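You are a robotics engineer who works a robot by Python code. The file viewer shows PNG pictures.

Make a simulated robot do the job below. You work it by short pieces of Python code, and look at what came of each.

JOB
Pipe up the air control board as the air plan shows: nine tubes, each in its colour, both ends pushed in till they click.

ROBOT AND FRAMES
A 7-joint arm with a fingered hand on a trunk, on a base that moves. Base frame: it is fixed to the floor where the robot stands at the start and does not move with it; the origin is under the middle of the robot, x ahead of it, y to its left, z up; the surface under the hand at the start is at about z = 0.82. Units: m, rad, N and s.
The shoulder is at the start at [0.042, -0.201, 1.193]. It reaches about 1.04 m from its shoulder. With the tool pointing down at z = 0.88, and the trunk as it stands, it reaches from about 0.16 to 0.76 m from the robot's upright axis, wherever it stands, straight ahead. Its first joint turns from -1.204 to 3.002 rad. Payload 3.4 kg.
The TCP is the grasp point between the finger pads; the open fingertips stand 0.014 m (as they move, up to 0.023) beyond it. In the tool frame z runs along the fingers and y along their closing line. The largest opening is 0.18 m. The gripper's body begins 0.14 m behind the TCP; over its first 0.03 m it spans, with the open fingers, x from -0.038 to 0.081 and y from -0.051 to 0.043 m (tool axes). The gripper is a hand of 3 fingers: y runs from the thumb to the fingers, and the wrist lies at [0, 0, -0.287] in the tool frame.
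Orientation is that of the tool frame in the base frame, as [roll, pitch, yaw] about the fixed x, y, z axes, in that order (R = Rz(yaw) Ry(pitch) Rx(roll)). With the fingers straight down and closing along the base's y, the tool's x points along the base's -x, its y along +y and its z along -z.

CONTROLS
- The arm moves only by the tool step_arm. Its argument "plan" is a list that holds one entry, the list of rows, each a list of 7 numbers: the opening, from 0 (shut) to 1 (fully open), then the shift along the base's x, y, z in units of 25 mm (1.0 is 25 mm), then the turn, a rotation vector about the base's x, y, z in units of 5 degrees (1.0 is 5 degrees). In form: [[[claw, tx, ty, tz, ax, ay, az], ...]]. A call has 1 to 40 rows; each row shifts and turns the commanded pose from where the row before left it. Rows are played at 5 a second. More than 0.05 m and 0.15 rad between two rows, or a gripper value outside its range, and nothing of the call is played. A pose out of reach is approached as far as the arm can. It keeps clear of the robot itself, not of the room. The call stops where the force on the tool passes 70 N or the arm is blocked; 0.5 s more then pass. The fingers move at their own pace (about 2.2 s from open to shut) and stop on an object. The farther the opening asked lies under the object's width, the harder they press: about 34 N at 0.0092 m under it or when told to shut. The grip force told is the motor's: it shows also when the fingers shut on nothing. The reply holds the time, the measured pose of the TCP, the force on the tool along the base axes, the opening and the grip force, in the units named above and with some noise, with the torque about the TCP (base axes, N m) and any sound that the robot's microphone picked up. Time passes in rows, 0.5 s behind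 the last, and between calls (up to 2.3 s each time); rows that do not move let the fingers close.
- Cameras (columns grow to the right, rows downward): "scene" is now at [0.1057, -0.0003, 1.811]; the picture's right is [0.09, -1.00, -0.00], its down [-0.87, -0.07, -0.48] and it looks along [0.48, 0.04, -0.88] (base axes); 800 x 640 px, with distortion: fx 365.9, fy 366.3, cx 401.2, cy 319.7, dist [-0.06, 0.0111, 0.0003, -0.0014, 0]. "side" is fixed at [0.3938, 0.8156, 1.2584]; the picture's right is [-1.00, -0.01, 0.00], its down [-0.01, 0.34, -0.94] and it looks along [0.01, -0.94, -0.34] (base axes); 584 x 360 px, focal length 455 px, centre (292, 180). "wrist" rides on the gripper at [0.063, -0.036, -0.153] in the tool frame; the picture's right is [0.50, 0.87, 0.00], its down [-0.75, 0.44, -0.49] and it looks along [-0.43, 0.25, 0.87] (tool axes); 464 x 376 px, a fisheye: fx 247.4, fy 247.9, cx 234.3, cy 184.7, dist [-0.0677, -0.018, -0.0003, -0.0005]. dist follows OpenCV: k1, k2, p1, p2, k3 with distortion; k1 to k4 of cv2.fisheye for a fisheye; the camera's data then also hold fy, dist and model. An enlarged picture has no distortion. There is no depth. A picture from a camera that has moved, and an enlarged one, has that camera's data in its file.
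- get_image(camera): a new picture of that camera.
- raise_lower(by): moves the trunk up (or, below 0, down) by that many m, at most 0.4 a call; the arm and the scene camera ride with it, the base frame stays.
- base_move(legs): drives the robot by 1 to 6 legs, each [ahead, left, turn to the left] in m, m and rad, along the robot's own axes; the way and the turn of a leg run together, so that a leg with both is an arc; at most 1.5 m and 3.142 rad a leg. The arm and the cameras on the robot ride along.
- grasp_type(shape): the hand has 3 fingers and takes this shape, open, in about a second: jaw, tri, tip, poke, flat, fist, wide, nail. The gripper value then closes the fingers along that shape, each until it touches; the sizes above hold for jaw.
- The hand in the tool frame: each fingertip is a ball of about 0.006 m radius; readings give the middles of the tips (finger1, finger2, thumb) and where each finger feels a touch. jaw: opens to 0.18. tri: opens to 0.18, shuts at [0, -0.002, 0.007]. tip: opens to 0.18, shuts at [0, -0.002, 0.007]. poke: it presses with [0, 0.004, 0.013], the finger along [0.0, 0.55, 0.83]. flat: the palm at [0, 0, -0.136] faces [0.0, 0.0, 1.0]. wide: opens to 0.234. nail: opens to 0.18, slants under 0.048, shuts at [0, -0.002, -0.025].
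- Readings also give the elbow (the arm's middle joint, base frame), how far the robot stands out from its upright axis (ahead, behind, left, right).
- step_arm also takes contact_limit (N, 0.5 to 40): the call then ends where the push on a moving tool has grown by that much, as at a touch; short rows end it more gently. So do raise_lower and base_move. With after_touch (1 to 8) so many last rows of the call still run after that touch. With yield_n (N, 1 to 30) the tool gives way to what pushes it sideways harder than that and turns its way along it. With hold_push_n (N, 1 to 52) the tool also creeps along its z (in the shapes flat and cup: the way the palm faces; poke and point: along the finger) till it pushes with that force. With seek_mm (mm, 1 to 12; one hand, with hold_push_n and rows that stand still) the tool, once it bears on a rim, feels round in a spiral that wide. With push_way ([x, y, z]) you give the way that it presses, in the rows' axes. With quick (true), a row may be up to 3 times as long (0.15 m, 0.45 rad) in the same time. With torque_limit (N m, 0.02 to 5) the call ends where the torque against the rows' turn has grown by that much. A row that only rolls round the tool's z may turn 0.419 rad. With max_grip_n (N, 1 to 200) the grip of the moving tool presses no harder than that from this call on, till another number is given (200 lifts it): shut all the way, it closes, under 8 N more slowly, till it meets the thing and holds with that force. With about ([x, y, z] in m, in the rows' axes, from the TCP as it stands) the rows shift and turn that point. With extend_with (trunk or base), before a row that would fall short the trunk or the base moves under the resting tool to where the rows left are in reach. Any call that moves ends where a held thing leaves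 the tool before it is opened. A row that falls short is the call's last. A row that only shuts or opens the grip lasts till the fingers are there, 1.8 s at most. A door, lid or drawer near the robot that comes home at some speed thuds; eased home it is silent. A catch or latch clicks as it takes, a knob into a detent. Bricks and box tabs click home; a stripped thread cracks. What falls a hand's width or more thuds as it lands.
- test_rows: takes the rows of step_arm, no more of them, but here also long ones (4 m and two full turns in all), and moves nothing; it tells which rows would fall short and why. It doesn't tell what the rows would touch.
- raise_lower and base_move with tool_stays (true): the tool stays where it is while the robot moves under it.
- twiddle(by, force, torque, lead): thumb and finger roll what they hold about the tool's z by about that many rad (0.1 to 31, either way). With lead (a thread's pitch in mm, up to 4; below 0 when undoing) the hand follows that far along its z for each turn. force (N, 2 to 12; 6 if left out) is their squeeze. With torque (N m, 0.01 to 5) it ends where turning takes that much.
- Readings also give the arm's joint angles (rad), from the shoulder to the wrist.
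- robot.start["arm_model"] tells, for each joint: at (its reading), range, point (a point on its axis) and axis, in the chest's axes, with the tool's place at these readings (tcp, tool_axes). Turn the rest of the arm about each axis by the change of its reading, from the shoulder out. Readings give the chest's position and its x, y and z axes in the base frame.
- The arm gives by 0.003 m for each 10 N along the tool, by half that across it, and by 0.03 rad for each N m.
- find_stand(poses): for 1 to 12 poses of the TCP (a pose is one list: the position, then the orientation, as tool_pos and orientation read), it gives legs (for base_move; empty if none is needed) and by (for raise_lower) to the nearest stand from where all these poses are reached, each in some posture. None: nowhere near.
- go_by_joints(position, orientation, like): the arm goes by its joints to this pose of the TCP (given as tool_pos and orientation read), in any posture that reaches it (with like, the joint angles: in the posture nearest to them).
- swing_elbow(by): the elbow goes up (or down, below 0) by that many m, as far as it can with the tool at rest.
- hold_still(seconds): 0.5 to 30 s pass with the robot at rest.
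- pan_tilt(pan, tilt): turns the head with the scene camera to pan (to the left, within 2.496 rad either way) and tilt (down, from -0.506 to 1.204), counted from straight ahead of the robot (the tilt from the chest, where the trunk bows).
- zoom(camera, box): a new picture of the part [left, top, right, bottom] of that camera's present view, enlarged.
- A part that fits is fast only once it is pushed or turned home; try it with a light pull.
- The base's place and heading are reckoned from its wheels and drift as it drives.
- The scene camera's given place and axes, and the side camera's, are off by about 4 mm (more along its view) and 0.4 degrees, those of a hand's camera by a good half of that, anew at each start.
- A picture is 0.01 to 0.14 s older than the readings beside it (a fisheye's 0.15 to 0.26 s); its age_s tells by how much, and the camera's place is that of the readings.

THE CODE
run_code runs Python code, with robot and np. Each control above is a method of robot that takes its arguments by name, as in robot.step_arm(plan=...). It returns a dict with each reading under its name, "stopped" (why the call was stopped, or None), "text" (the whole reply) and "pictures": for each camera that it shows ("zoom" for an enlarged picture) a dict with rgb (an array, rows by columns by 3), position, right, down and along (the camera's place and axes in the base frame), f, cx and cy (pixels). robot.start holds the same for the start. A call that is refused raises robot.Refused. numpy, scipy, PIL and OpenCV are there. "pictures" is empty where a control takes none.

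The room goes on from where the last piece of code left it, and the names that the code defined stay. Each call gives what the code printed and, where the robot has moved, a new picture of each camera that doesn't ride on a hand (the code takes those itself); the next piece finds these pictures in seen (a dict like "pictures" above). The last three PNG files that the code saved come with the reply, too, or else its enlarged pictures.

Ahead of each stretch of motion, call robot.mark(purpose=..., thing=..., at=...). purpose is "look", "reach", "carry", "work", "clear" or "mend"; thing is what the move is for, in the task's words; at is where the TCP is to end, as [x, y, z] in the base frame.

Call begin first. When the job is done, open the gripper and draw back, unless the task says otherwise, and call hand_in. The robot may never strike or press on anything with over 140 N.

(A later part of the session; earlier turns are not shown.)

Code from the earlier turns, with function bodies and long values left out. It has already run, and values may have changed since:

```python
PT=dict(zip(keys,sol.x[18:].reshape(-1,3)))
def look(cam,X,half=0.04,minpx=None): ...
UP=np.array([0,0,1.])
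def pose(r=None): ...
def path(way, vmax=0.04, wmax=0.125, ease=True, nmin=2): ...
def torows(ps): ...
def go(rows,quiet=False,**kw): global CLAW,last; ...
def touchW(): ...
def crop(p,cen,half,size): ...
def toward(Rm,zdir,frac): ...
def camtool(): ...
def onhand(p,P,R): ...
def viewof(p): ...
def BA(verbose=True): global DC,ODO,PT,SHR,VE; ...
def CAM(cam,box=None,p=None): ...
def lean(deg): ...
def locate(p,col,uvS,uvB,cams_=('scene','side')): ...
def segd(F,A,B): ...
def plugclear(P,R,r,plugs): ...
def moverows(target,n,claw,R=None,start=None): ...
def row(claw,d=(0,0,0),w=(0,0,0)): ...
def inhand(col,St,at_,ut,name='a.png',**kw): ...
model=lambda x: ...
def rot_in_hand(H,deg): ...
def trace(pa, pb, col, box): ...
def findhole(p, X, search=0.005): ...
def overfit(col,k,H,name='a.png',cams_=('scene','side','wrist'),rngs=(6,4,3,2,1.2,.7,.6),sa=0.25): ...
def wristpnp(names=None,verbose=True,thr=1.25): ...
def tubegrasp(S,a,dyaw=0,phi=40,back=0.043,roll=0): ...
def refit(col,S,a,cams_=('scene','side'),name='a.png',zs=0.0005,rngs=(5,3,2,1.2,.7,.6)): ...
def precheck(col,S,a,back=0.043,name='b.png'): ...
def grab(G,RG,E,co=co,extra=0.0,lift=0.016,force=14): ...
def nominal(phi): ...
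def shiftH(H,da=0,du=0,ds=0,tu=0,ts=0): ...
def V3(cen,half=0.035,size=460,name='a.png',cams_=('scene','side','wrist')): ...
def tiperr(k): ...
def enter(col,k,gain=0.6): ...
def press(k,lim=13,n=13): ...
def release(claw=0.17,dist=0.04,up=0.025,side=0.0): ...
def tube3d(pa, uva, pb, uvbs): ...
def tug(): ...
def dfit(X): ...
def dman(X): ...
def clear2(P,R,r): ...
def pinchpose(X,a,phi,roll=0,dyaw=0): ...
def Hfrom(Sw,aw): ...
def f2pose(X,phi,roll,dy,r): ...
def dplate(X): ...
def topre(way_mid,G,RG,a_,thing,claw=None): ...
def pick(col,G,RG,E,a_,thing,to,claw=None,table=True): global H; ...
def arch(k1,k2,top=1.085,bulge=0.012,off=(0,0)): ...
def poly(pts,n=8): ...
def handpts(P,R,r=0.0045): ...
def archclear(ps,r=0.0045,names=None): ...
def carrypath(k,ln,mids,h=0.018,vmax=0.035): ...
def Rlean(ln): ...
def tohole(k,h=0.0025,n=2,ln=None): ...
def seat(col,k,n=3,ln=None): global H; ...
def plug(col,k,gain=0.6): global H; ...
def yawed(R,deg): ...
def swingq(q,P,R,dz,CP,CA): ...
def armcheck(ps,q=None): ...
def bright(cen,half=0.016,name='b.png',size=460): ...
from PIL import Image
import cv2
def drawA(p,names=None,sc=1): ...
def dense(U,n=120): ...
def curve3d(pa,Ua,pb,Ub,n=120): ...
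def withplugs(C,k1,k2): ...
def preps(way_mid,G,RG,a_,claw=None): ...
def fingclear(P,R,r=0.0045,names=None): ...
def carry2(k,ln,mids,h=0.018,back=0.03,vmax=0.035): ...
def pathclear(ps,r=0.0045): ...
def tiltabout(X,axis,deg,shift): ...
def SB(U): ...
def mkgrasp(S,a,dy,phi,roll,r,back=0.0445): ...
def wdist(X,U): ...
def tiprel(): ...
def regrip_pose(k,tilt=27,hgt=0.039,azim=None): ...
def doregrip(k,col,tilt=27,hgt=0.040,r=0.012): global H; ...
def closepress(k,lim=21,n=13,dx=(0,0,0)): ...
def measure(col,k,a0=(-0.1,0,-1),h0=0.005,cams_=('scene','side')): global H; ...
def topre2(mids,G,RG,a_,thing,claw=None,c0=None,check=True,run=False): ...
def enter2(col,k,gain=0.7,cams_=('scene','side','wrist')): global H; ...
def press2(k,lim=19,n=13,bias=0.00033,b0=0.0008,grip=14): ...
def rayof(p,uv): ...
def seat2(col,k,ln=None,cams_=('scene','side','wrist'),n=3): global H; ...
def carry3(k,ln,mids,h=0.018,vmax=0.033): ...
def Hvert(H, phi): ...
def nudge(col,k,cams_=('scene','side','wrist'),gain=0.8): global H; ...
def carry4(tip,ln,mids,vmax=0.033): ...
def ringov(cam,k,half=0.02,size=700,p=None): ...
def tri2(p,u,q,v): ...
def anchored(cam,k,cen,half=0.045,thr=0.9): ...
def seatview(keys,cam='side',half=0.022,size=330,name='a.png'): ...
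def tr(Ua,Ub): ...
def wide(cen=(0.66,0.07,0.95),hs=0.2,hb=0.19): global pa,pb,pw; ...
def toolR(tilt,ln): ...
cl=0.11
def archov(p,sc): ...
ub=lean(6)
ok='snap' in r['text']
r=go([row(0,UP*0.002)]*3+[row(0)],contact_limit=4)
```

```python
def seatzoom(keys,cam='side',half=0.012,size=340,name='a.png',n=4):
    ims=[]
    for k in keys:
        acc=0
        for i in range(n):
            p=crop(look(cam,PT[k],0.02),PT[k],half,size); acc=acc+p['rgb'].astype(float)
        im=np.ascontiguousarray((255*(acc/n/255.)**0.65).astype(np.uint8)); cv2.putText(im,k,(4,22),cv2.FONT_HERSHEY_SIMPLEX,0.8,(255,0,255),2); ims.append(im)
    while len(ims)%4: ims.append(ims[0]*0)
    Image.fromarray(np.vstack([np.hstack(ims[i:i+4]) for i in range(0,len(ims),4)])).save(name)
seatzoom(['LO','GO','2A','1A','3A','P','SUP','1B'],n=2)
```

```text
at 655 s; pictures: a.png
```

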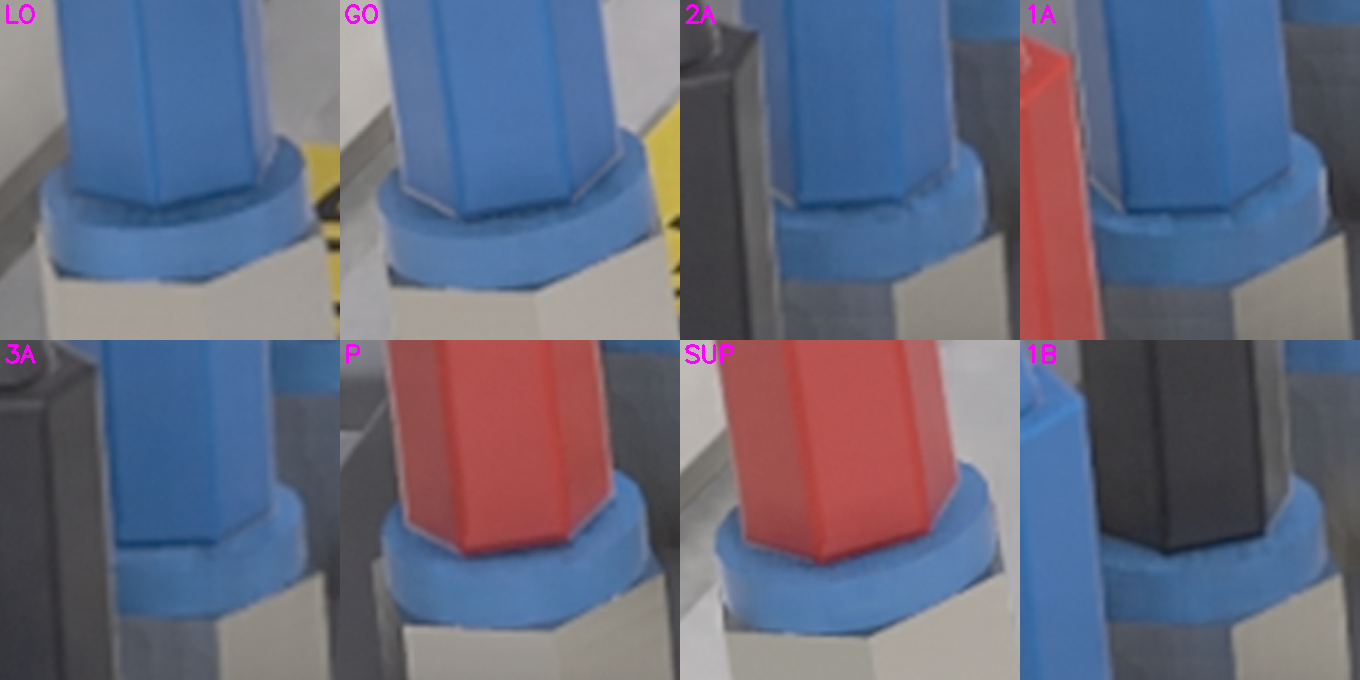

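```python
r=robot.hold_still(seconds=2); print(r['text'][:400])
seatzoom(['LO','GO','2A','1A'],n=3)
```

```text
time_s: 656.5
tool_pos: [0.714, -0.051, 0.9194]
orientation: [-2.962, 0.297, -2.764]
ft_force: [0.0, 0.7, -3.1]
mean force: [0.17, 0.79, -3.29]
ft_torque: [0.0, 0.04, 0.01]
gripper_width: 0.0
finger_force: 14.3
shape: jaw
fingertips: [[0.0044, 0.0037, 0.0077], [-0.0029, 0.0039, 0.008], [0.0, -0.0054, 0.0084]]
joint angles: [1.911, 0.834, -1.962, 1.354, -1.585, 1.155, 1.751]
elbow: [0.3159, -0.2143
at 657 s; pictures: scene, side, a.png
```

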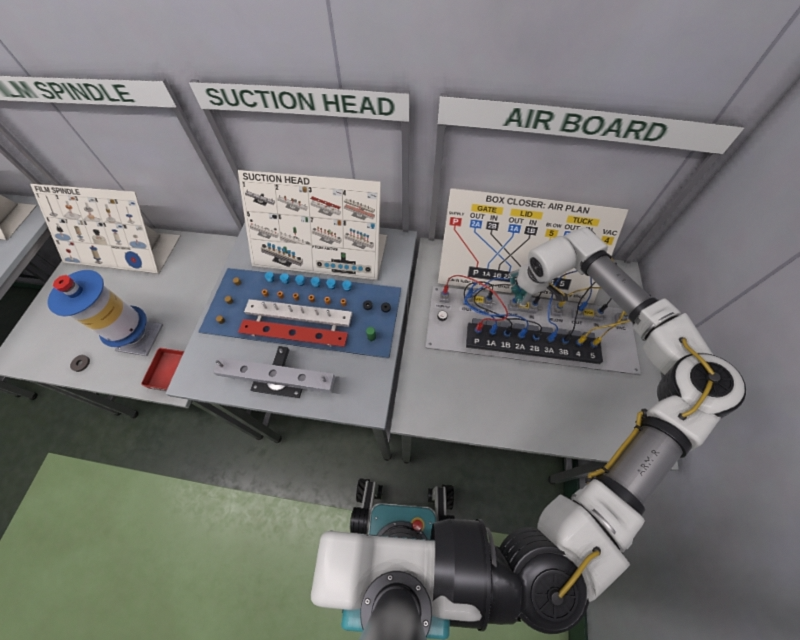

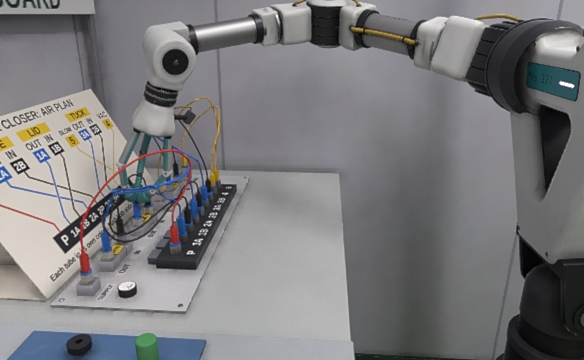

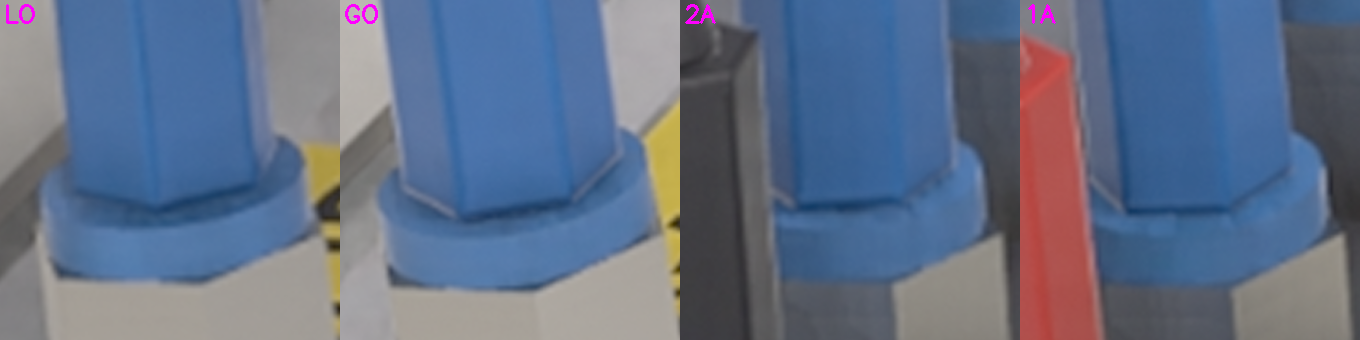

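```python
ub=lean(6); P,R=pose()
r=go([row(0,-UP*0.0025)]*4,quiet=True,contact_limit=12); print(r['tool_pos'],r['ft_force'],r['stopped'])
robot.mark(purpose='clear',thing='blue tube in LID OUT',at=[0.685,-0.046,1.07])
r=go([row(cl,UP*0.004),row(cl,UP*0.003+ub*0.002),row(cl,ub*0.010+UP*0.003),row(cl,ub*0.010+UP*0.006)],contact_limit=6)
seatzoom(['LO','GO','2A','1A'],n=3,name='d.png')
wide((0.68,-0.04,0.95),0.15,0.15)
Image.open('d.png').save('c2.png')
```

```text
[0.715, -0.0498, 0.9159] [-0.6, 1.1, 7.9] None
time_s: 659.7 | tool_pos: [0.6924, -0.0471, 0.9266] | orientation: [-2.962, 0.298, -2.763] | ft_force: [-1.1, 0.2, -0.7] | ft_torque: [0.01, -0.01, -0.04] | gripper_width: 0.021 | finger_force: 0.1 | fingertips: [[0.0144, 0.0089, 0.0073], [-0.0137, 0.0078, 0.0069], [0.0002, -0.0156, 0.007]] | joint angles: [1.936, 0.876, -1.958, 1.447, -1.611, 1.176, 1.805] | elbow: [0.3045, -0.227, 1.2573] | joints allow a turn about the tool's z of: [1.222, -4.712]
at 660 s; pictures: scene, side, b.png, c.png, c2.png
```

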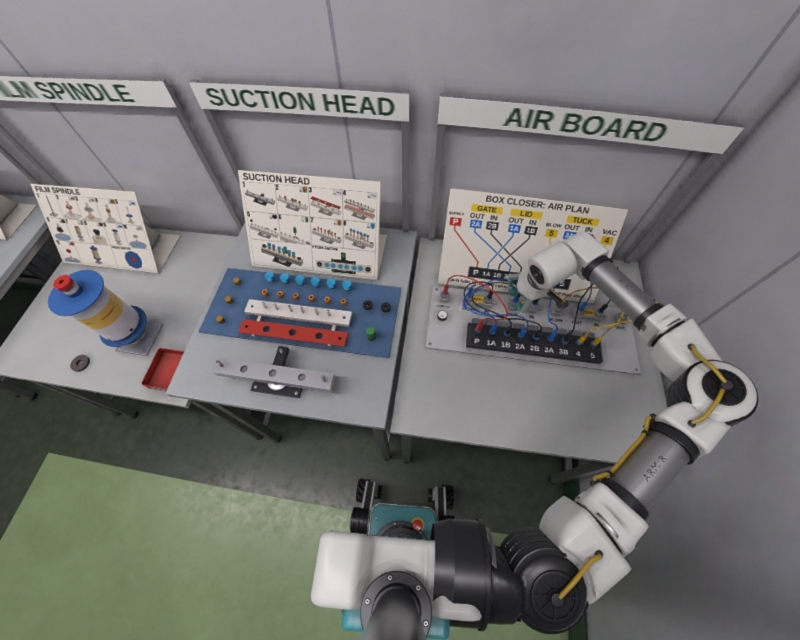

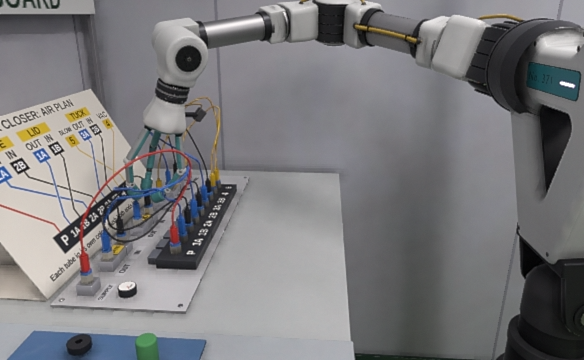

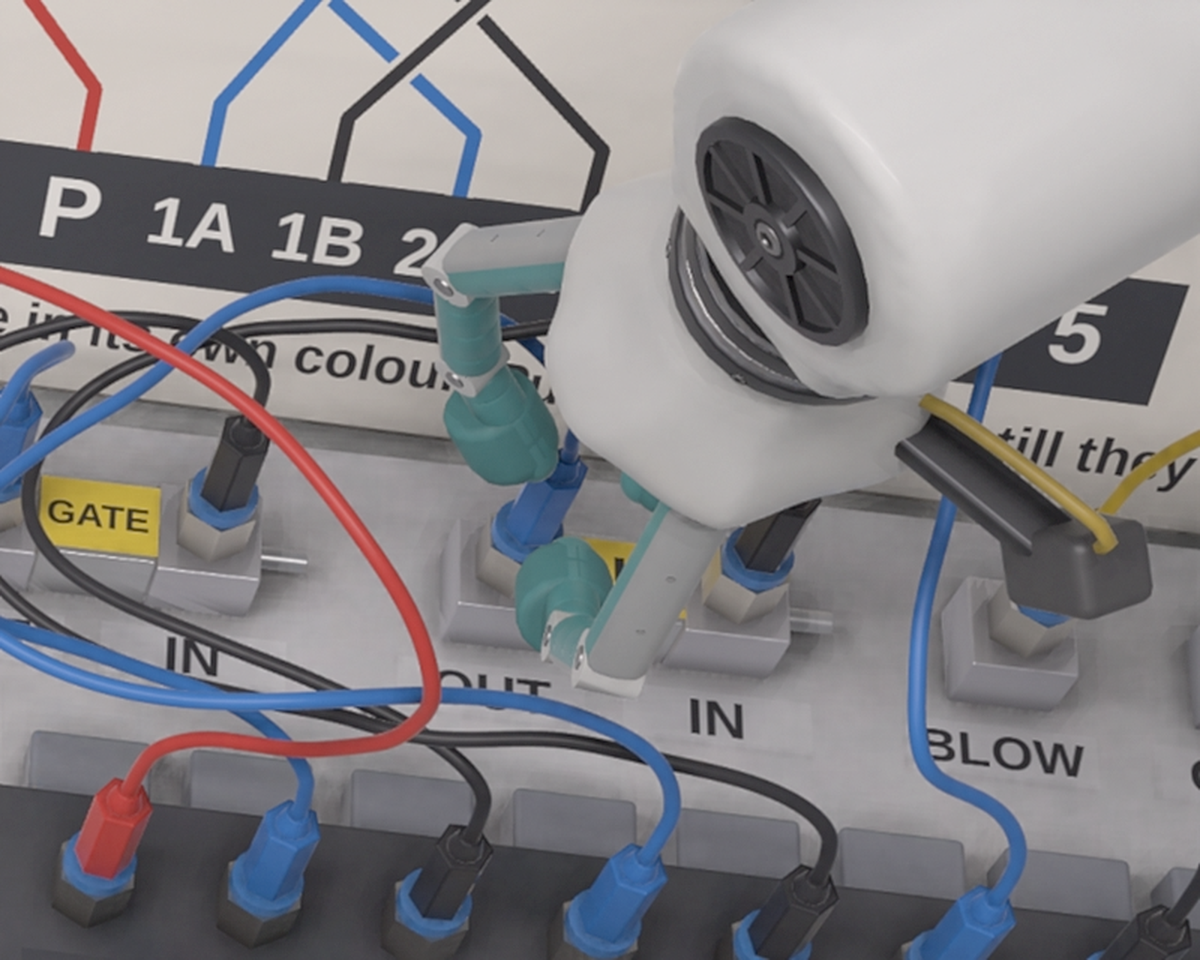

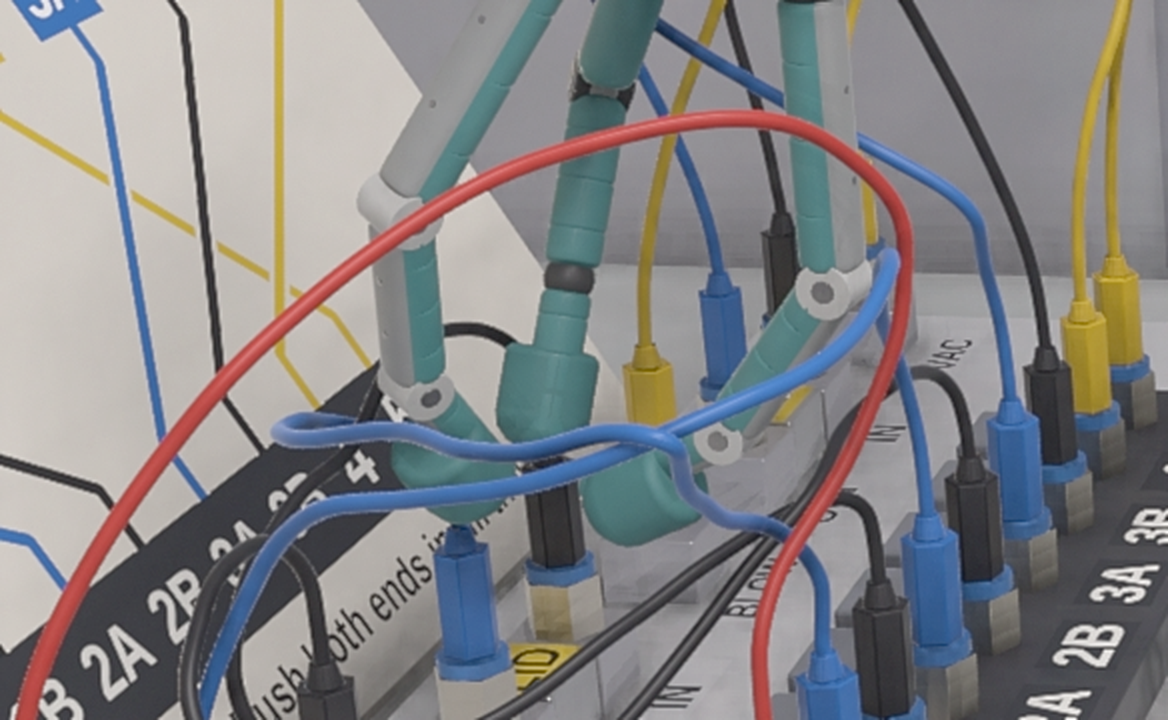

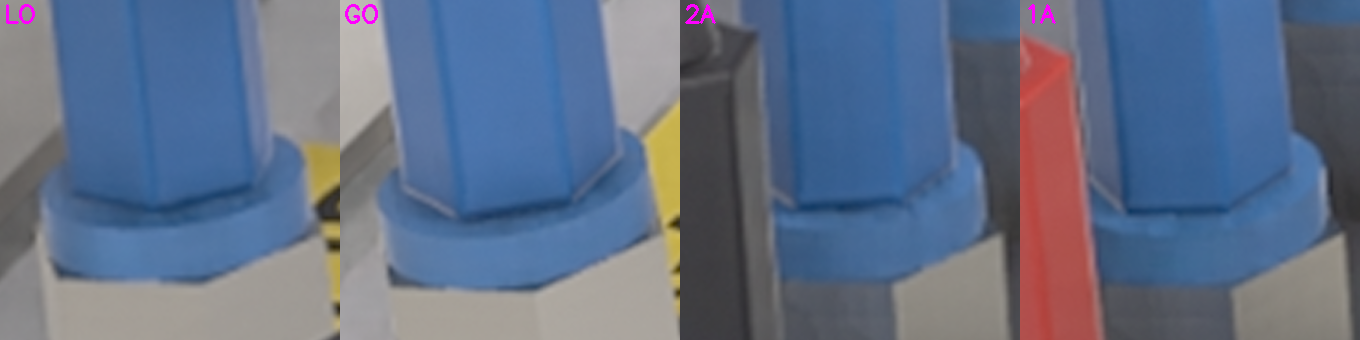

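```python
r=go([row(cl,UP*0.012),row(cl,UP*0.025),row(cl,UP*0.035+ub*0.003),row(cl,UP*0.04+ub*0.006),row(cl,UP*0.035+ub*0.012)])
wide((0.66,-0.04,1.0),0.22,0.22)
```

```text
time_s: 661.3 | tool_pos: [0.671, -0.0439, 1.0756] | orientation: [-2.963, 0.297, -2.765] | ft_force: [0.2, -0.6, -0.2] | ft_torque: [-0.01, 0.03, 0.01] | gripper_width: 0.021 | finger_force: 0.0 | fingertips: [[0.0144, 0.0089, 0.0073], [-0.0137, 0.0078, 0.0069], [0.0002, -0.0156, 0.007]] | joint angles: [2.147, 0.881, -1.885, 1.443, -1.501, 1.428, 1.752] | elbow: [0.284, -0.227, 1.311] | joints allow a turn about the tool's z of: [1.222, -4.712]
at 661 s; pictures: scene, side, a.png, b.png, c.png
```

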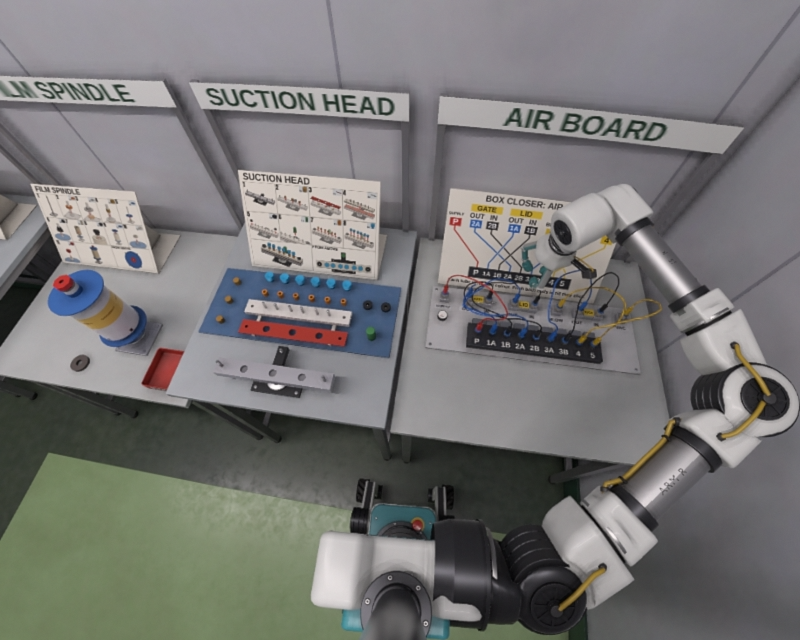

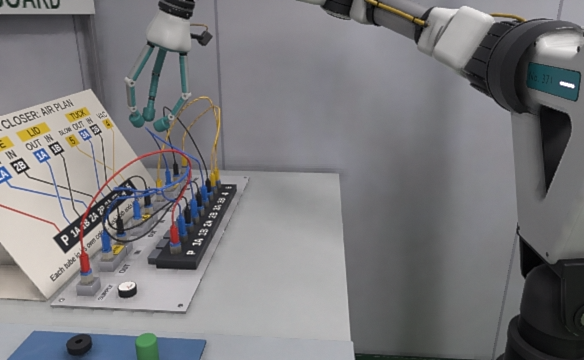

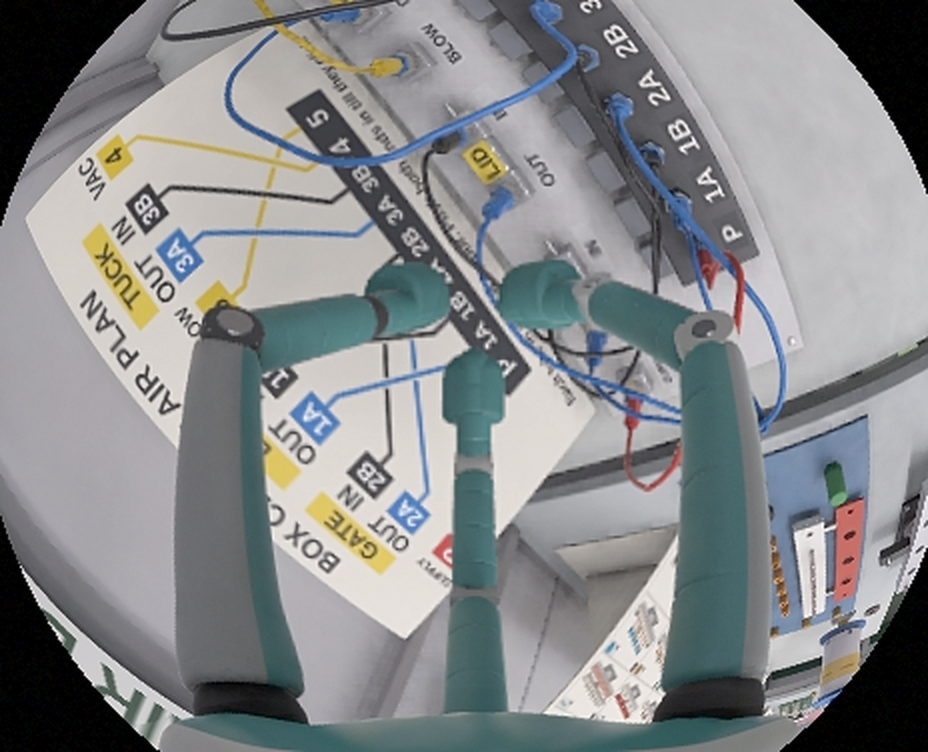

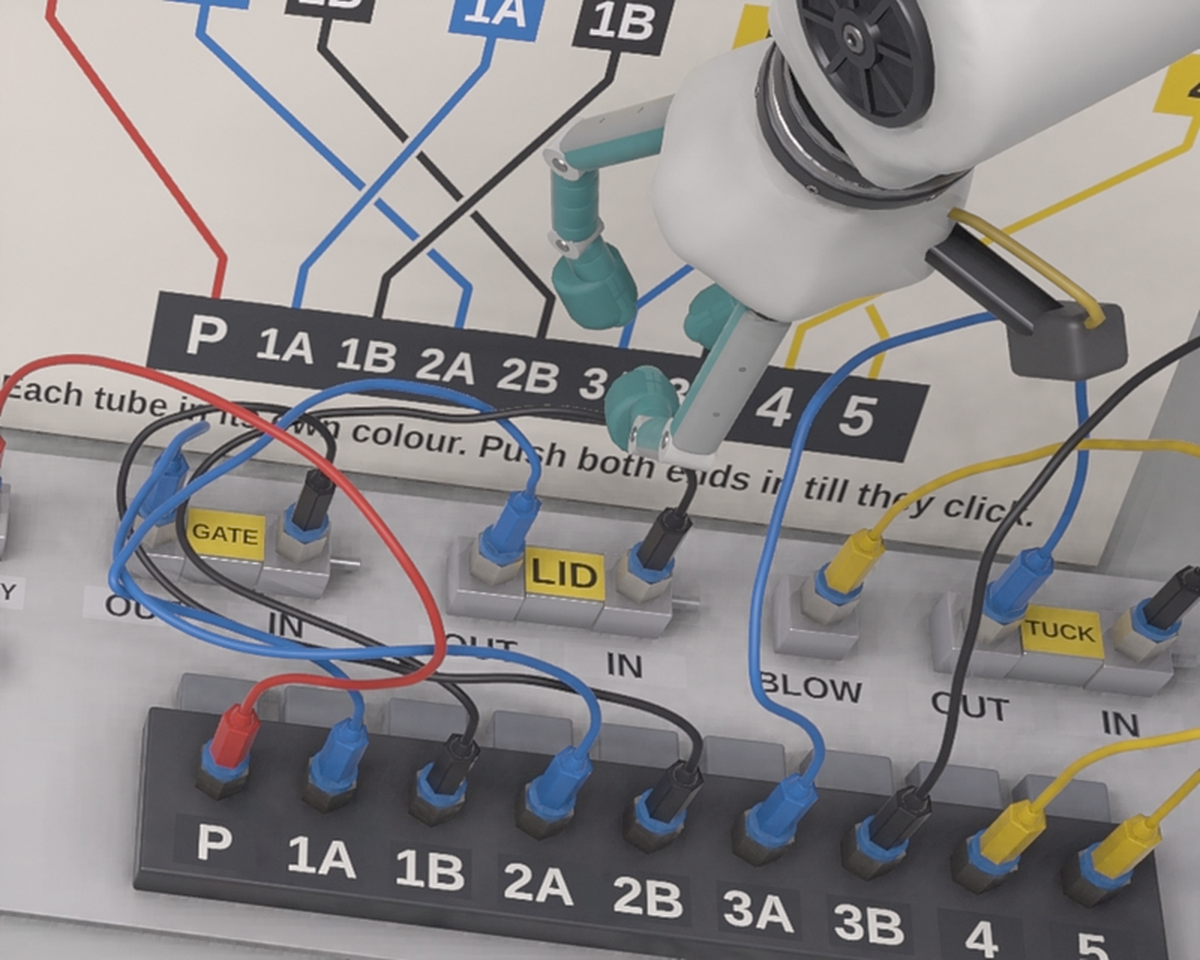

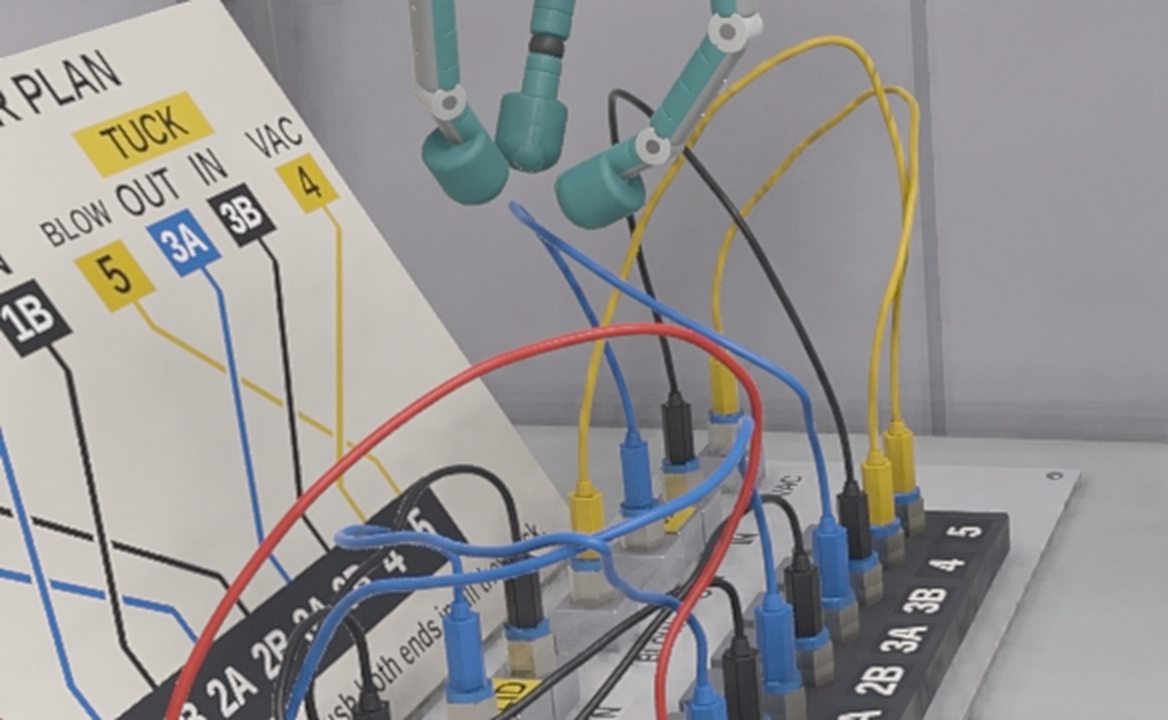

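```python
KEYS=['SUP','GO','GI','LO','LI','BL','TO','TI','VAC','P','1A','1B','2A','2B','3A','3B','4','5']
def seatgrid(keys,cam,half=0.014,size=250,name='a.png',n=2,cols=6,up=0.003):
    ims=[]
    for k in keys:
        acc=0
        for i in range(n):
            p=crop(look(cam,PT[k],0.02),PT[k]+UP*up,half,size); acc=acc+p['rgb'].astype(float)
        im=np.ascontiguousarray((255*(acc/n/255.)**0.65).astype(np.uint8)); cv2.putText(im,k,(4,22),cv2.FONT_HERSHEY_SIMPLEX,0.8,(255,0,255),2); ims.append(im)
    while len(ims)%cols: ims.append(ims[0]*0)
    Image.fromarray(np.vstack([np.hstack(ims[i:i+cols]) for i in range(0,len(ims),cols)])).save(name)
seatgrid(KEYS,'side',name='a.png')
seatgrid(KEYS,'scene',half=0.02,name='b.png',n=1,up=0.008)
p=look('scene',(0.66,-0.14,0.93),0.36); Image.fromarray((255*(p['rgb']/255.)**0.75).astype(np.uint8)).resize((1500,1200),Image.LANCZOS).save('c.png')
```

```text
at 661 s; pictures: a.png, b.png, c.png
```

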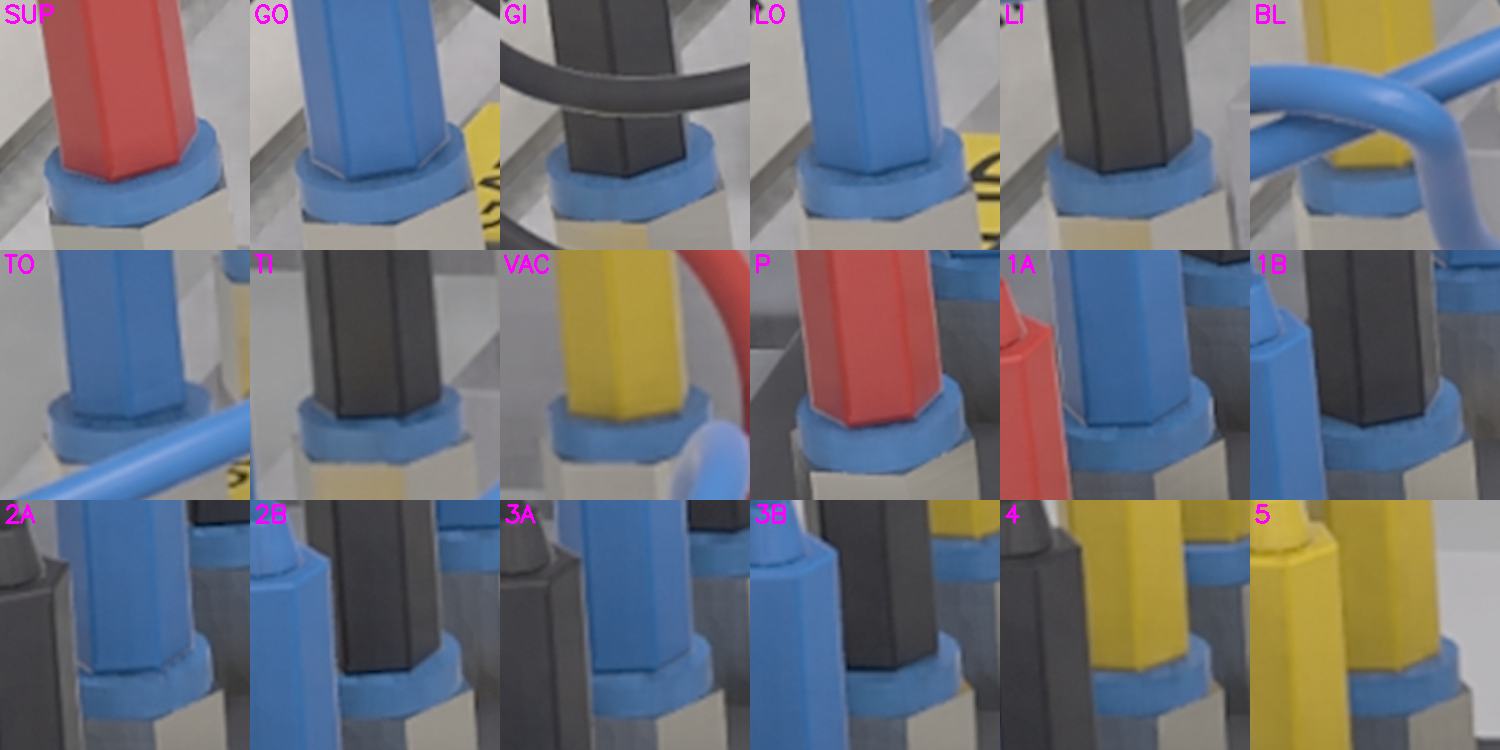

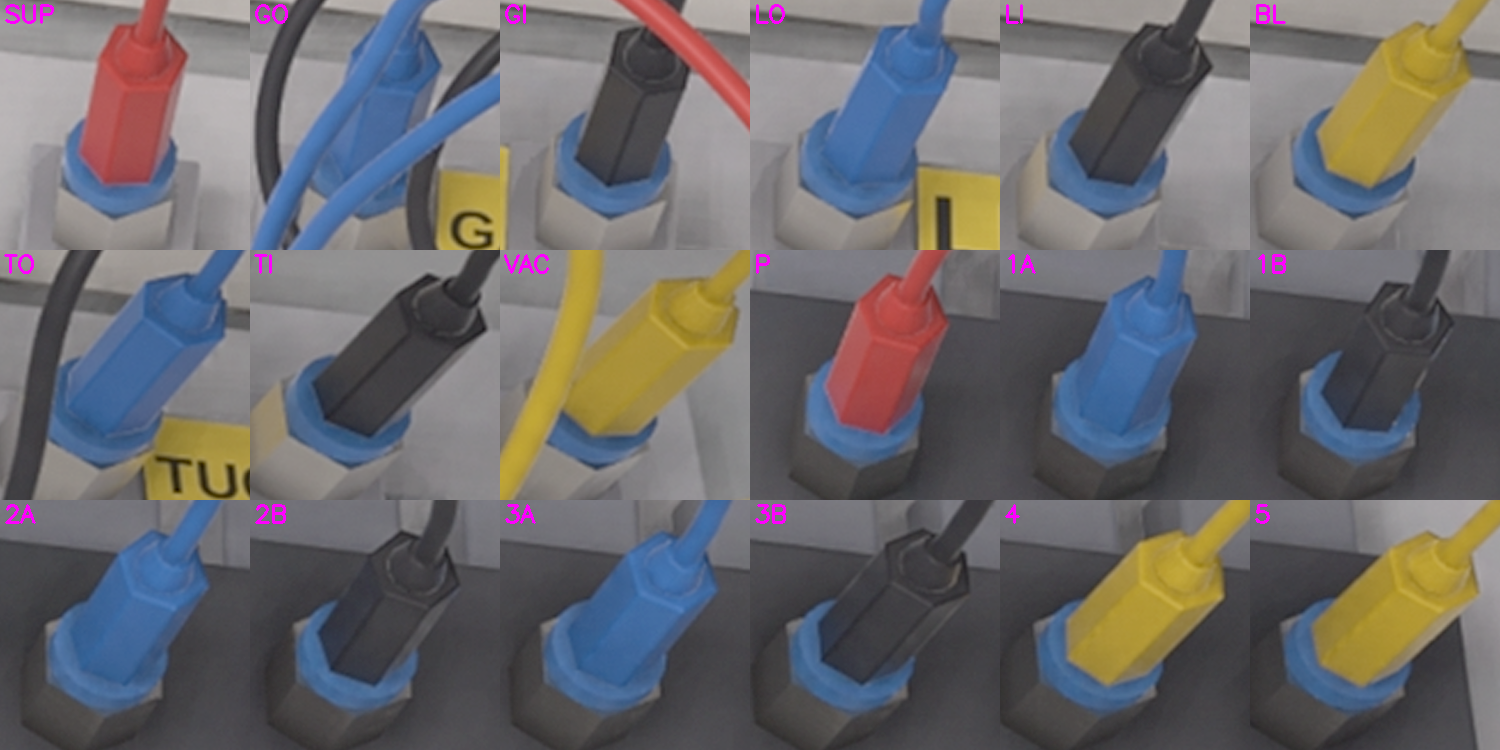

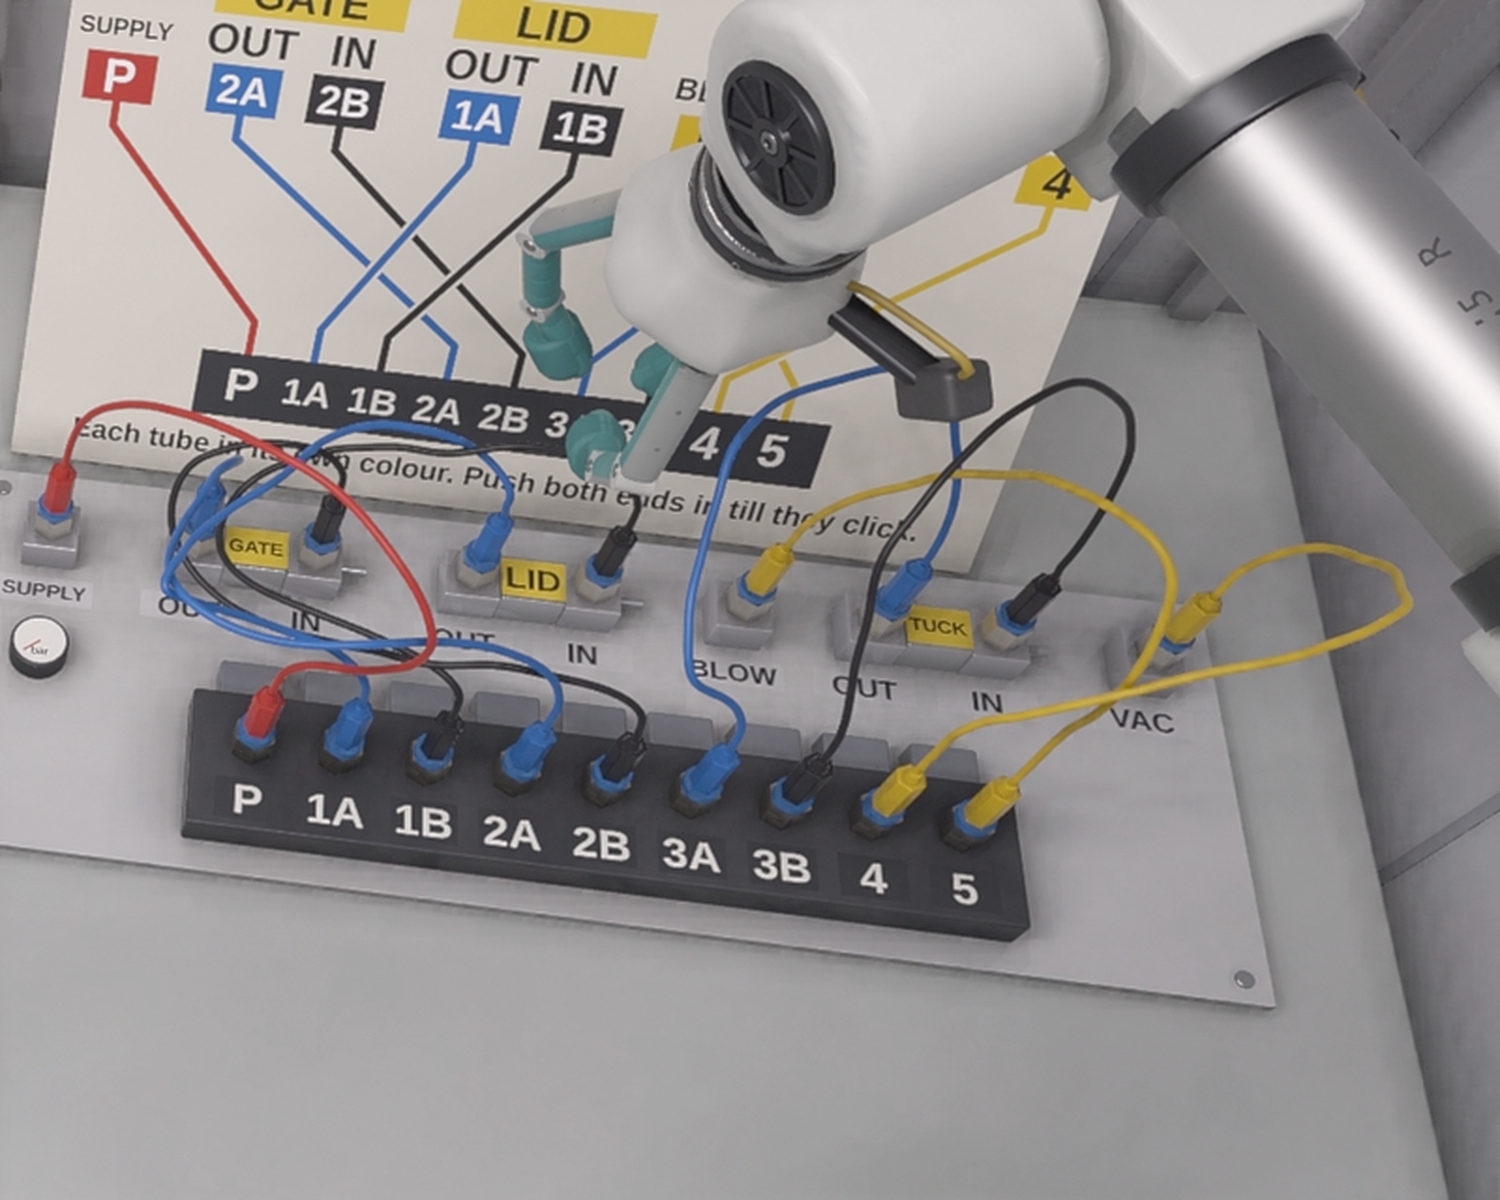

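```python
P,R=pose()
for END in ([0.46,0.02,1.10],[0.47,0.06,1.09],[0.45,0.10,1.08]):
    way=[(P,R,cl),(np.array([0.57,-0.035,1.10]),R,0.3),(np.array(END),R,1.0)]
    ps=path(way,vmax=0.036,wmax=0.13); archclear(ps,r=0.03); archclear(ps[-3:],r=0.095); armcheck(ps); print(robot.test_rows(plan=[torows(ps)])['text'][:100])
```

```text
10 {}
3 {}
{} q [ 2.35  1.09 -1.83  2.1  -1.42  1.6   2.19] q6max 1.6 elbow [ 0.205 -0.278  1.318]
every row is in reach
fingertips at the last pose, as now bent (base frame): [[0.448, 0.024, 1.086],
10 {}
3 {}
{} q [ 2.32  0.97 -1.83  2.08 -1.43  1.55  2.29] q6max 1.56 elbow [ 0.238 -0.252  1.335]
every row is in reach
fingertips at the last pose, as now bent (base frame): [[0.457, 0.064, 1.076],
11 {}
3 {}
{} q [ 2.31  0.88 -1.82  2.13 -1.41  1.52  2.43] q6max 1.57 elbow [ 0.26  -0.227  1.351]
every row is in reach
fingertips at the last pose, as now bent (base frame): [[0.438, 0.104, 1.066],
at 661 s; pictures: scene, side
```

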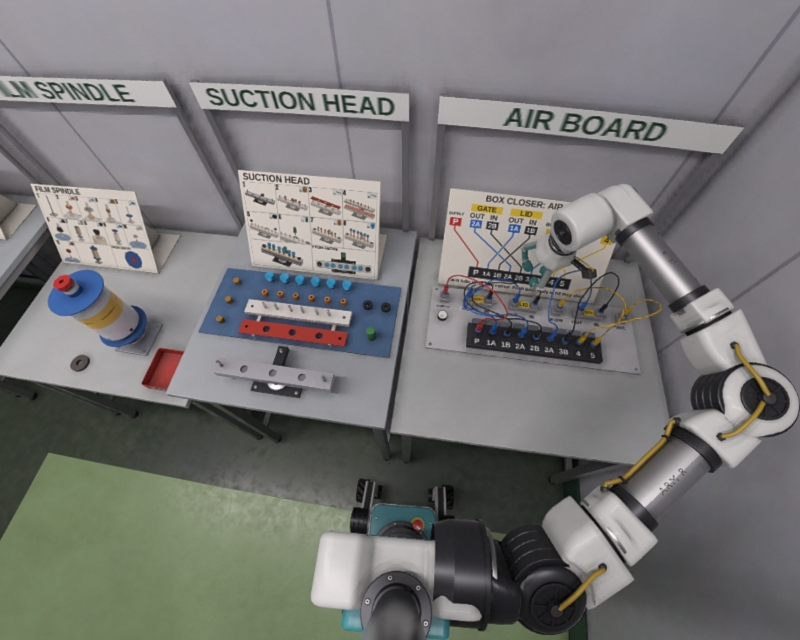

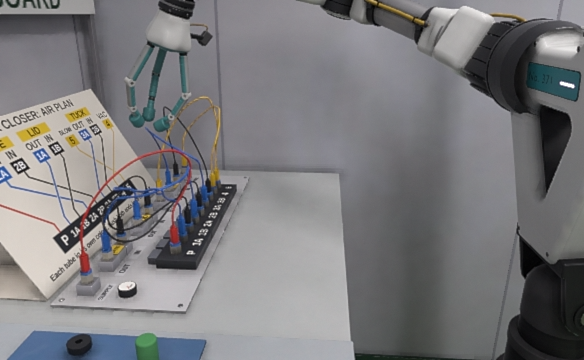

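```python
END=[0.44,0.06,1.11]
way=[(P,R,cl),(np.array([0.56,-0.03,1.105]),R,0.35),(np.array(END),R,1.0)]
ps=path(way,vmax=0.034,wmax=0.13)
robot.mark(purpose='clear',thing='air control board',at=END)
r=go(torows(ps)+[row(1.0)]*2)
seatgrid(KEYS,'side',name='a.png')
p=look('side',(0.66,-0.05,0.95),0.28); Image.fromarray((255*(p['rgb']/255.)**0.75).astype(np.uint8)).resize((1314,810),Image.LANCZOS).save('b.png')
```

```text
time_s: 664.3 | tool_pos: [0.4406, 0.0595, 1.1098] | orientation: [-2.963, 0.297, -2.765] | ft_force: [0.3, -0.9, 0.6] | mean force: [0.01, -0.06, -0.06] | ft_torque: [-0.02, 0.02, -0.01] | gripper_width: 0.1774 | finger_force: 0.0 | fingertips: [[0.0819, 0.047, 0.0068], [-0.0819, 0.0472, 0.008], [-0.0005, -0.0949, 0.0069]] | joint angles: [2.372, 0.983, -1.792, 2.138, -1.367, 1.6, 2.337] | elbow: [0.2268, -0.2519, 1.3424] | joints allow a turn about the tool's z of: [0.698, -5.236]
at 664 s; pictures: scene, side, a.png, b.png
```

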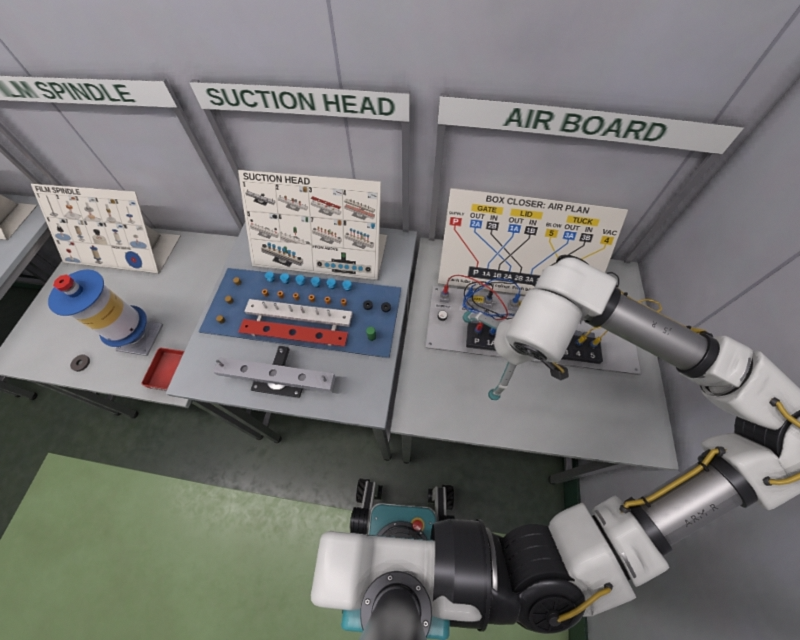

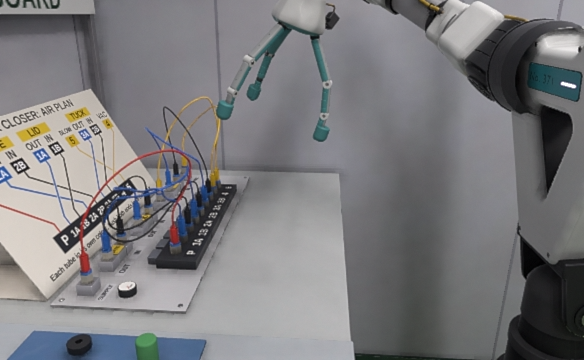

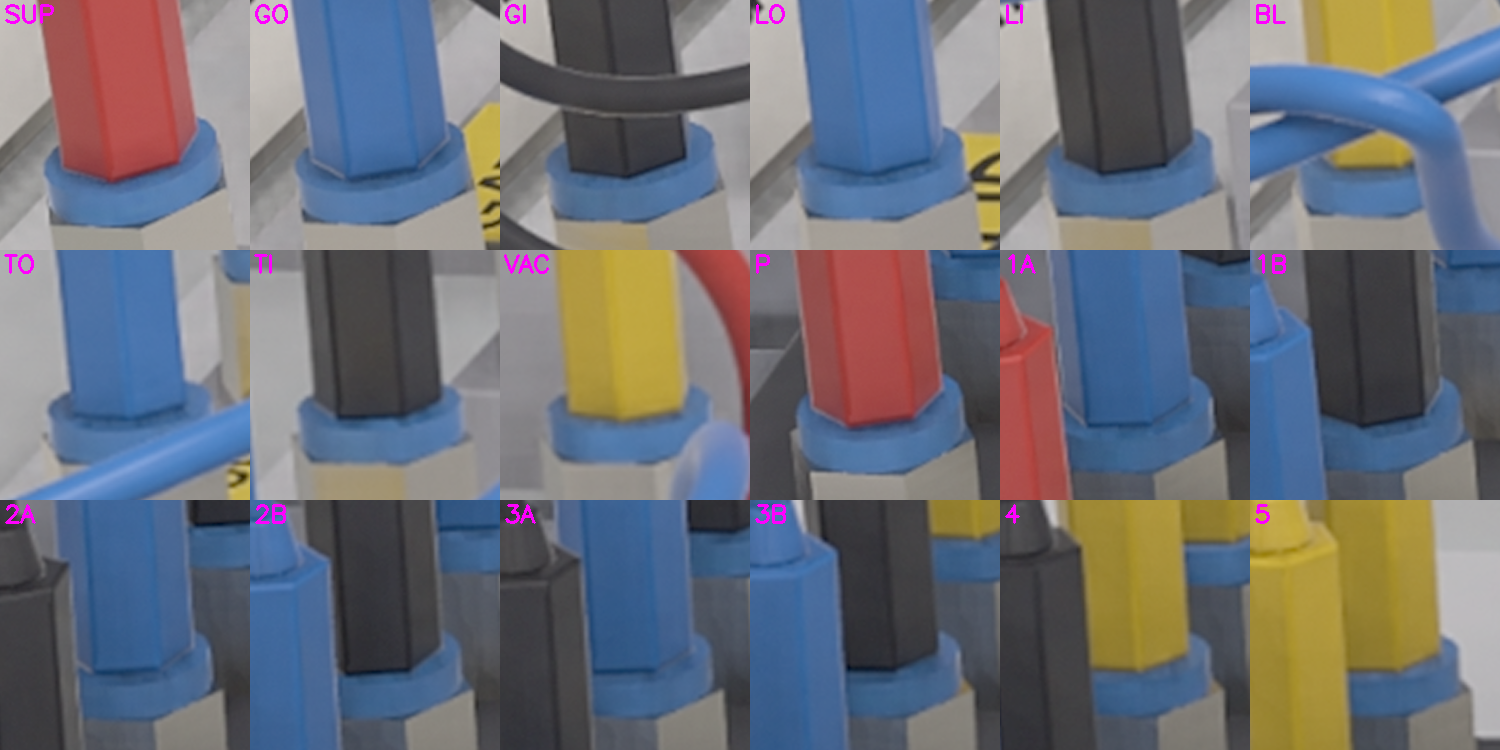

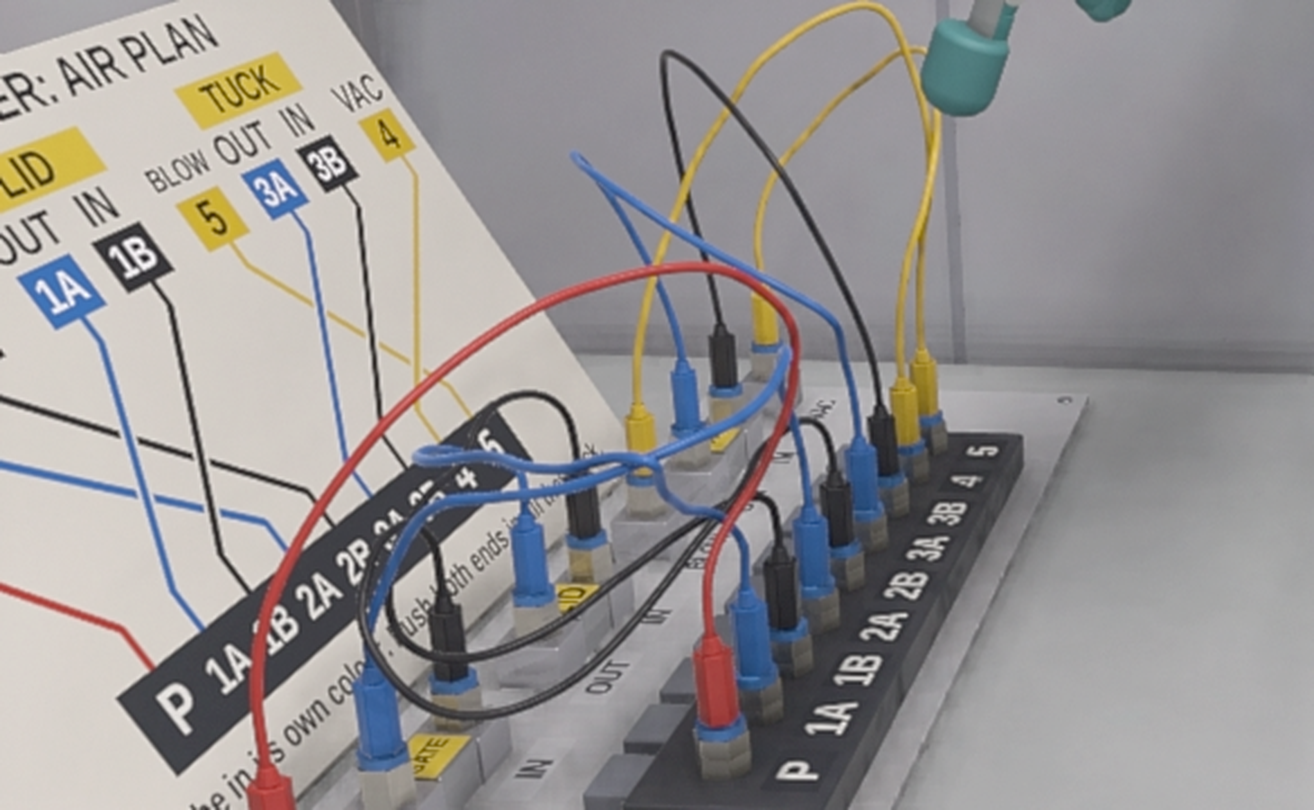

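Request:
hand_in()

```text
Handed in.
```

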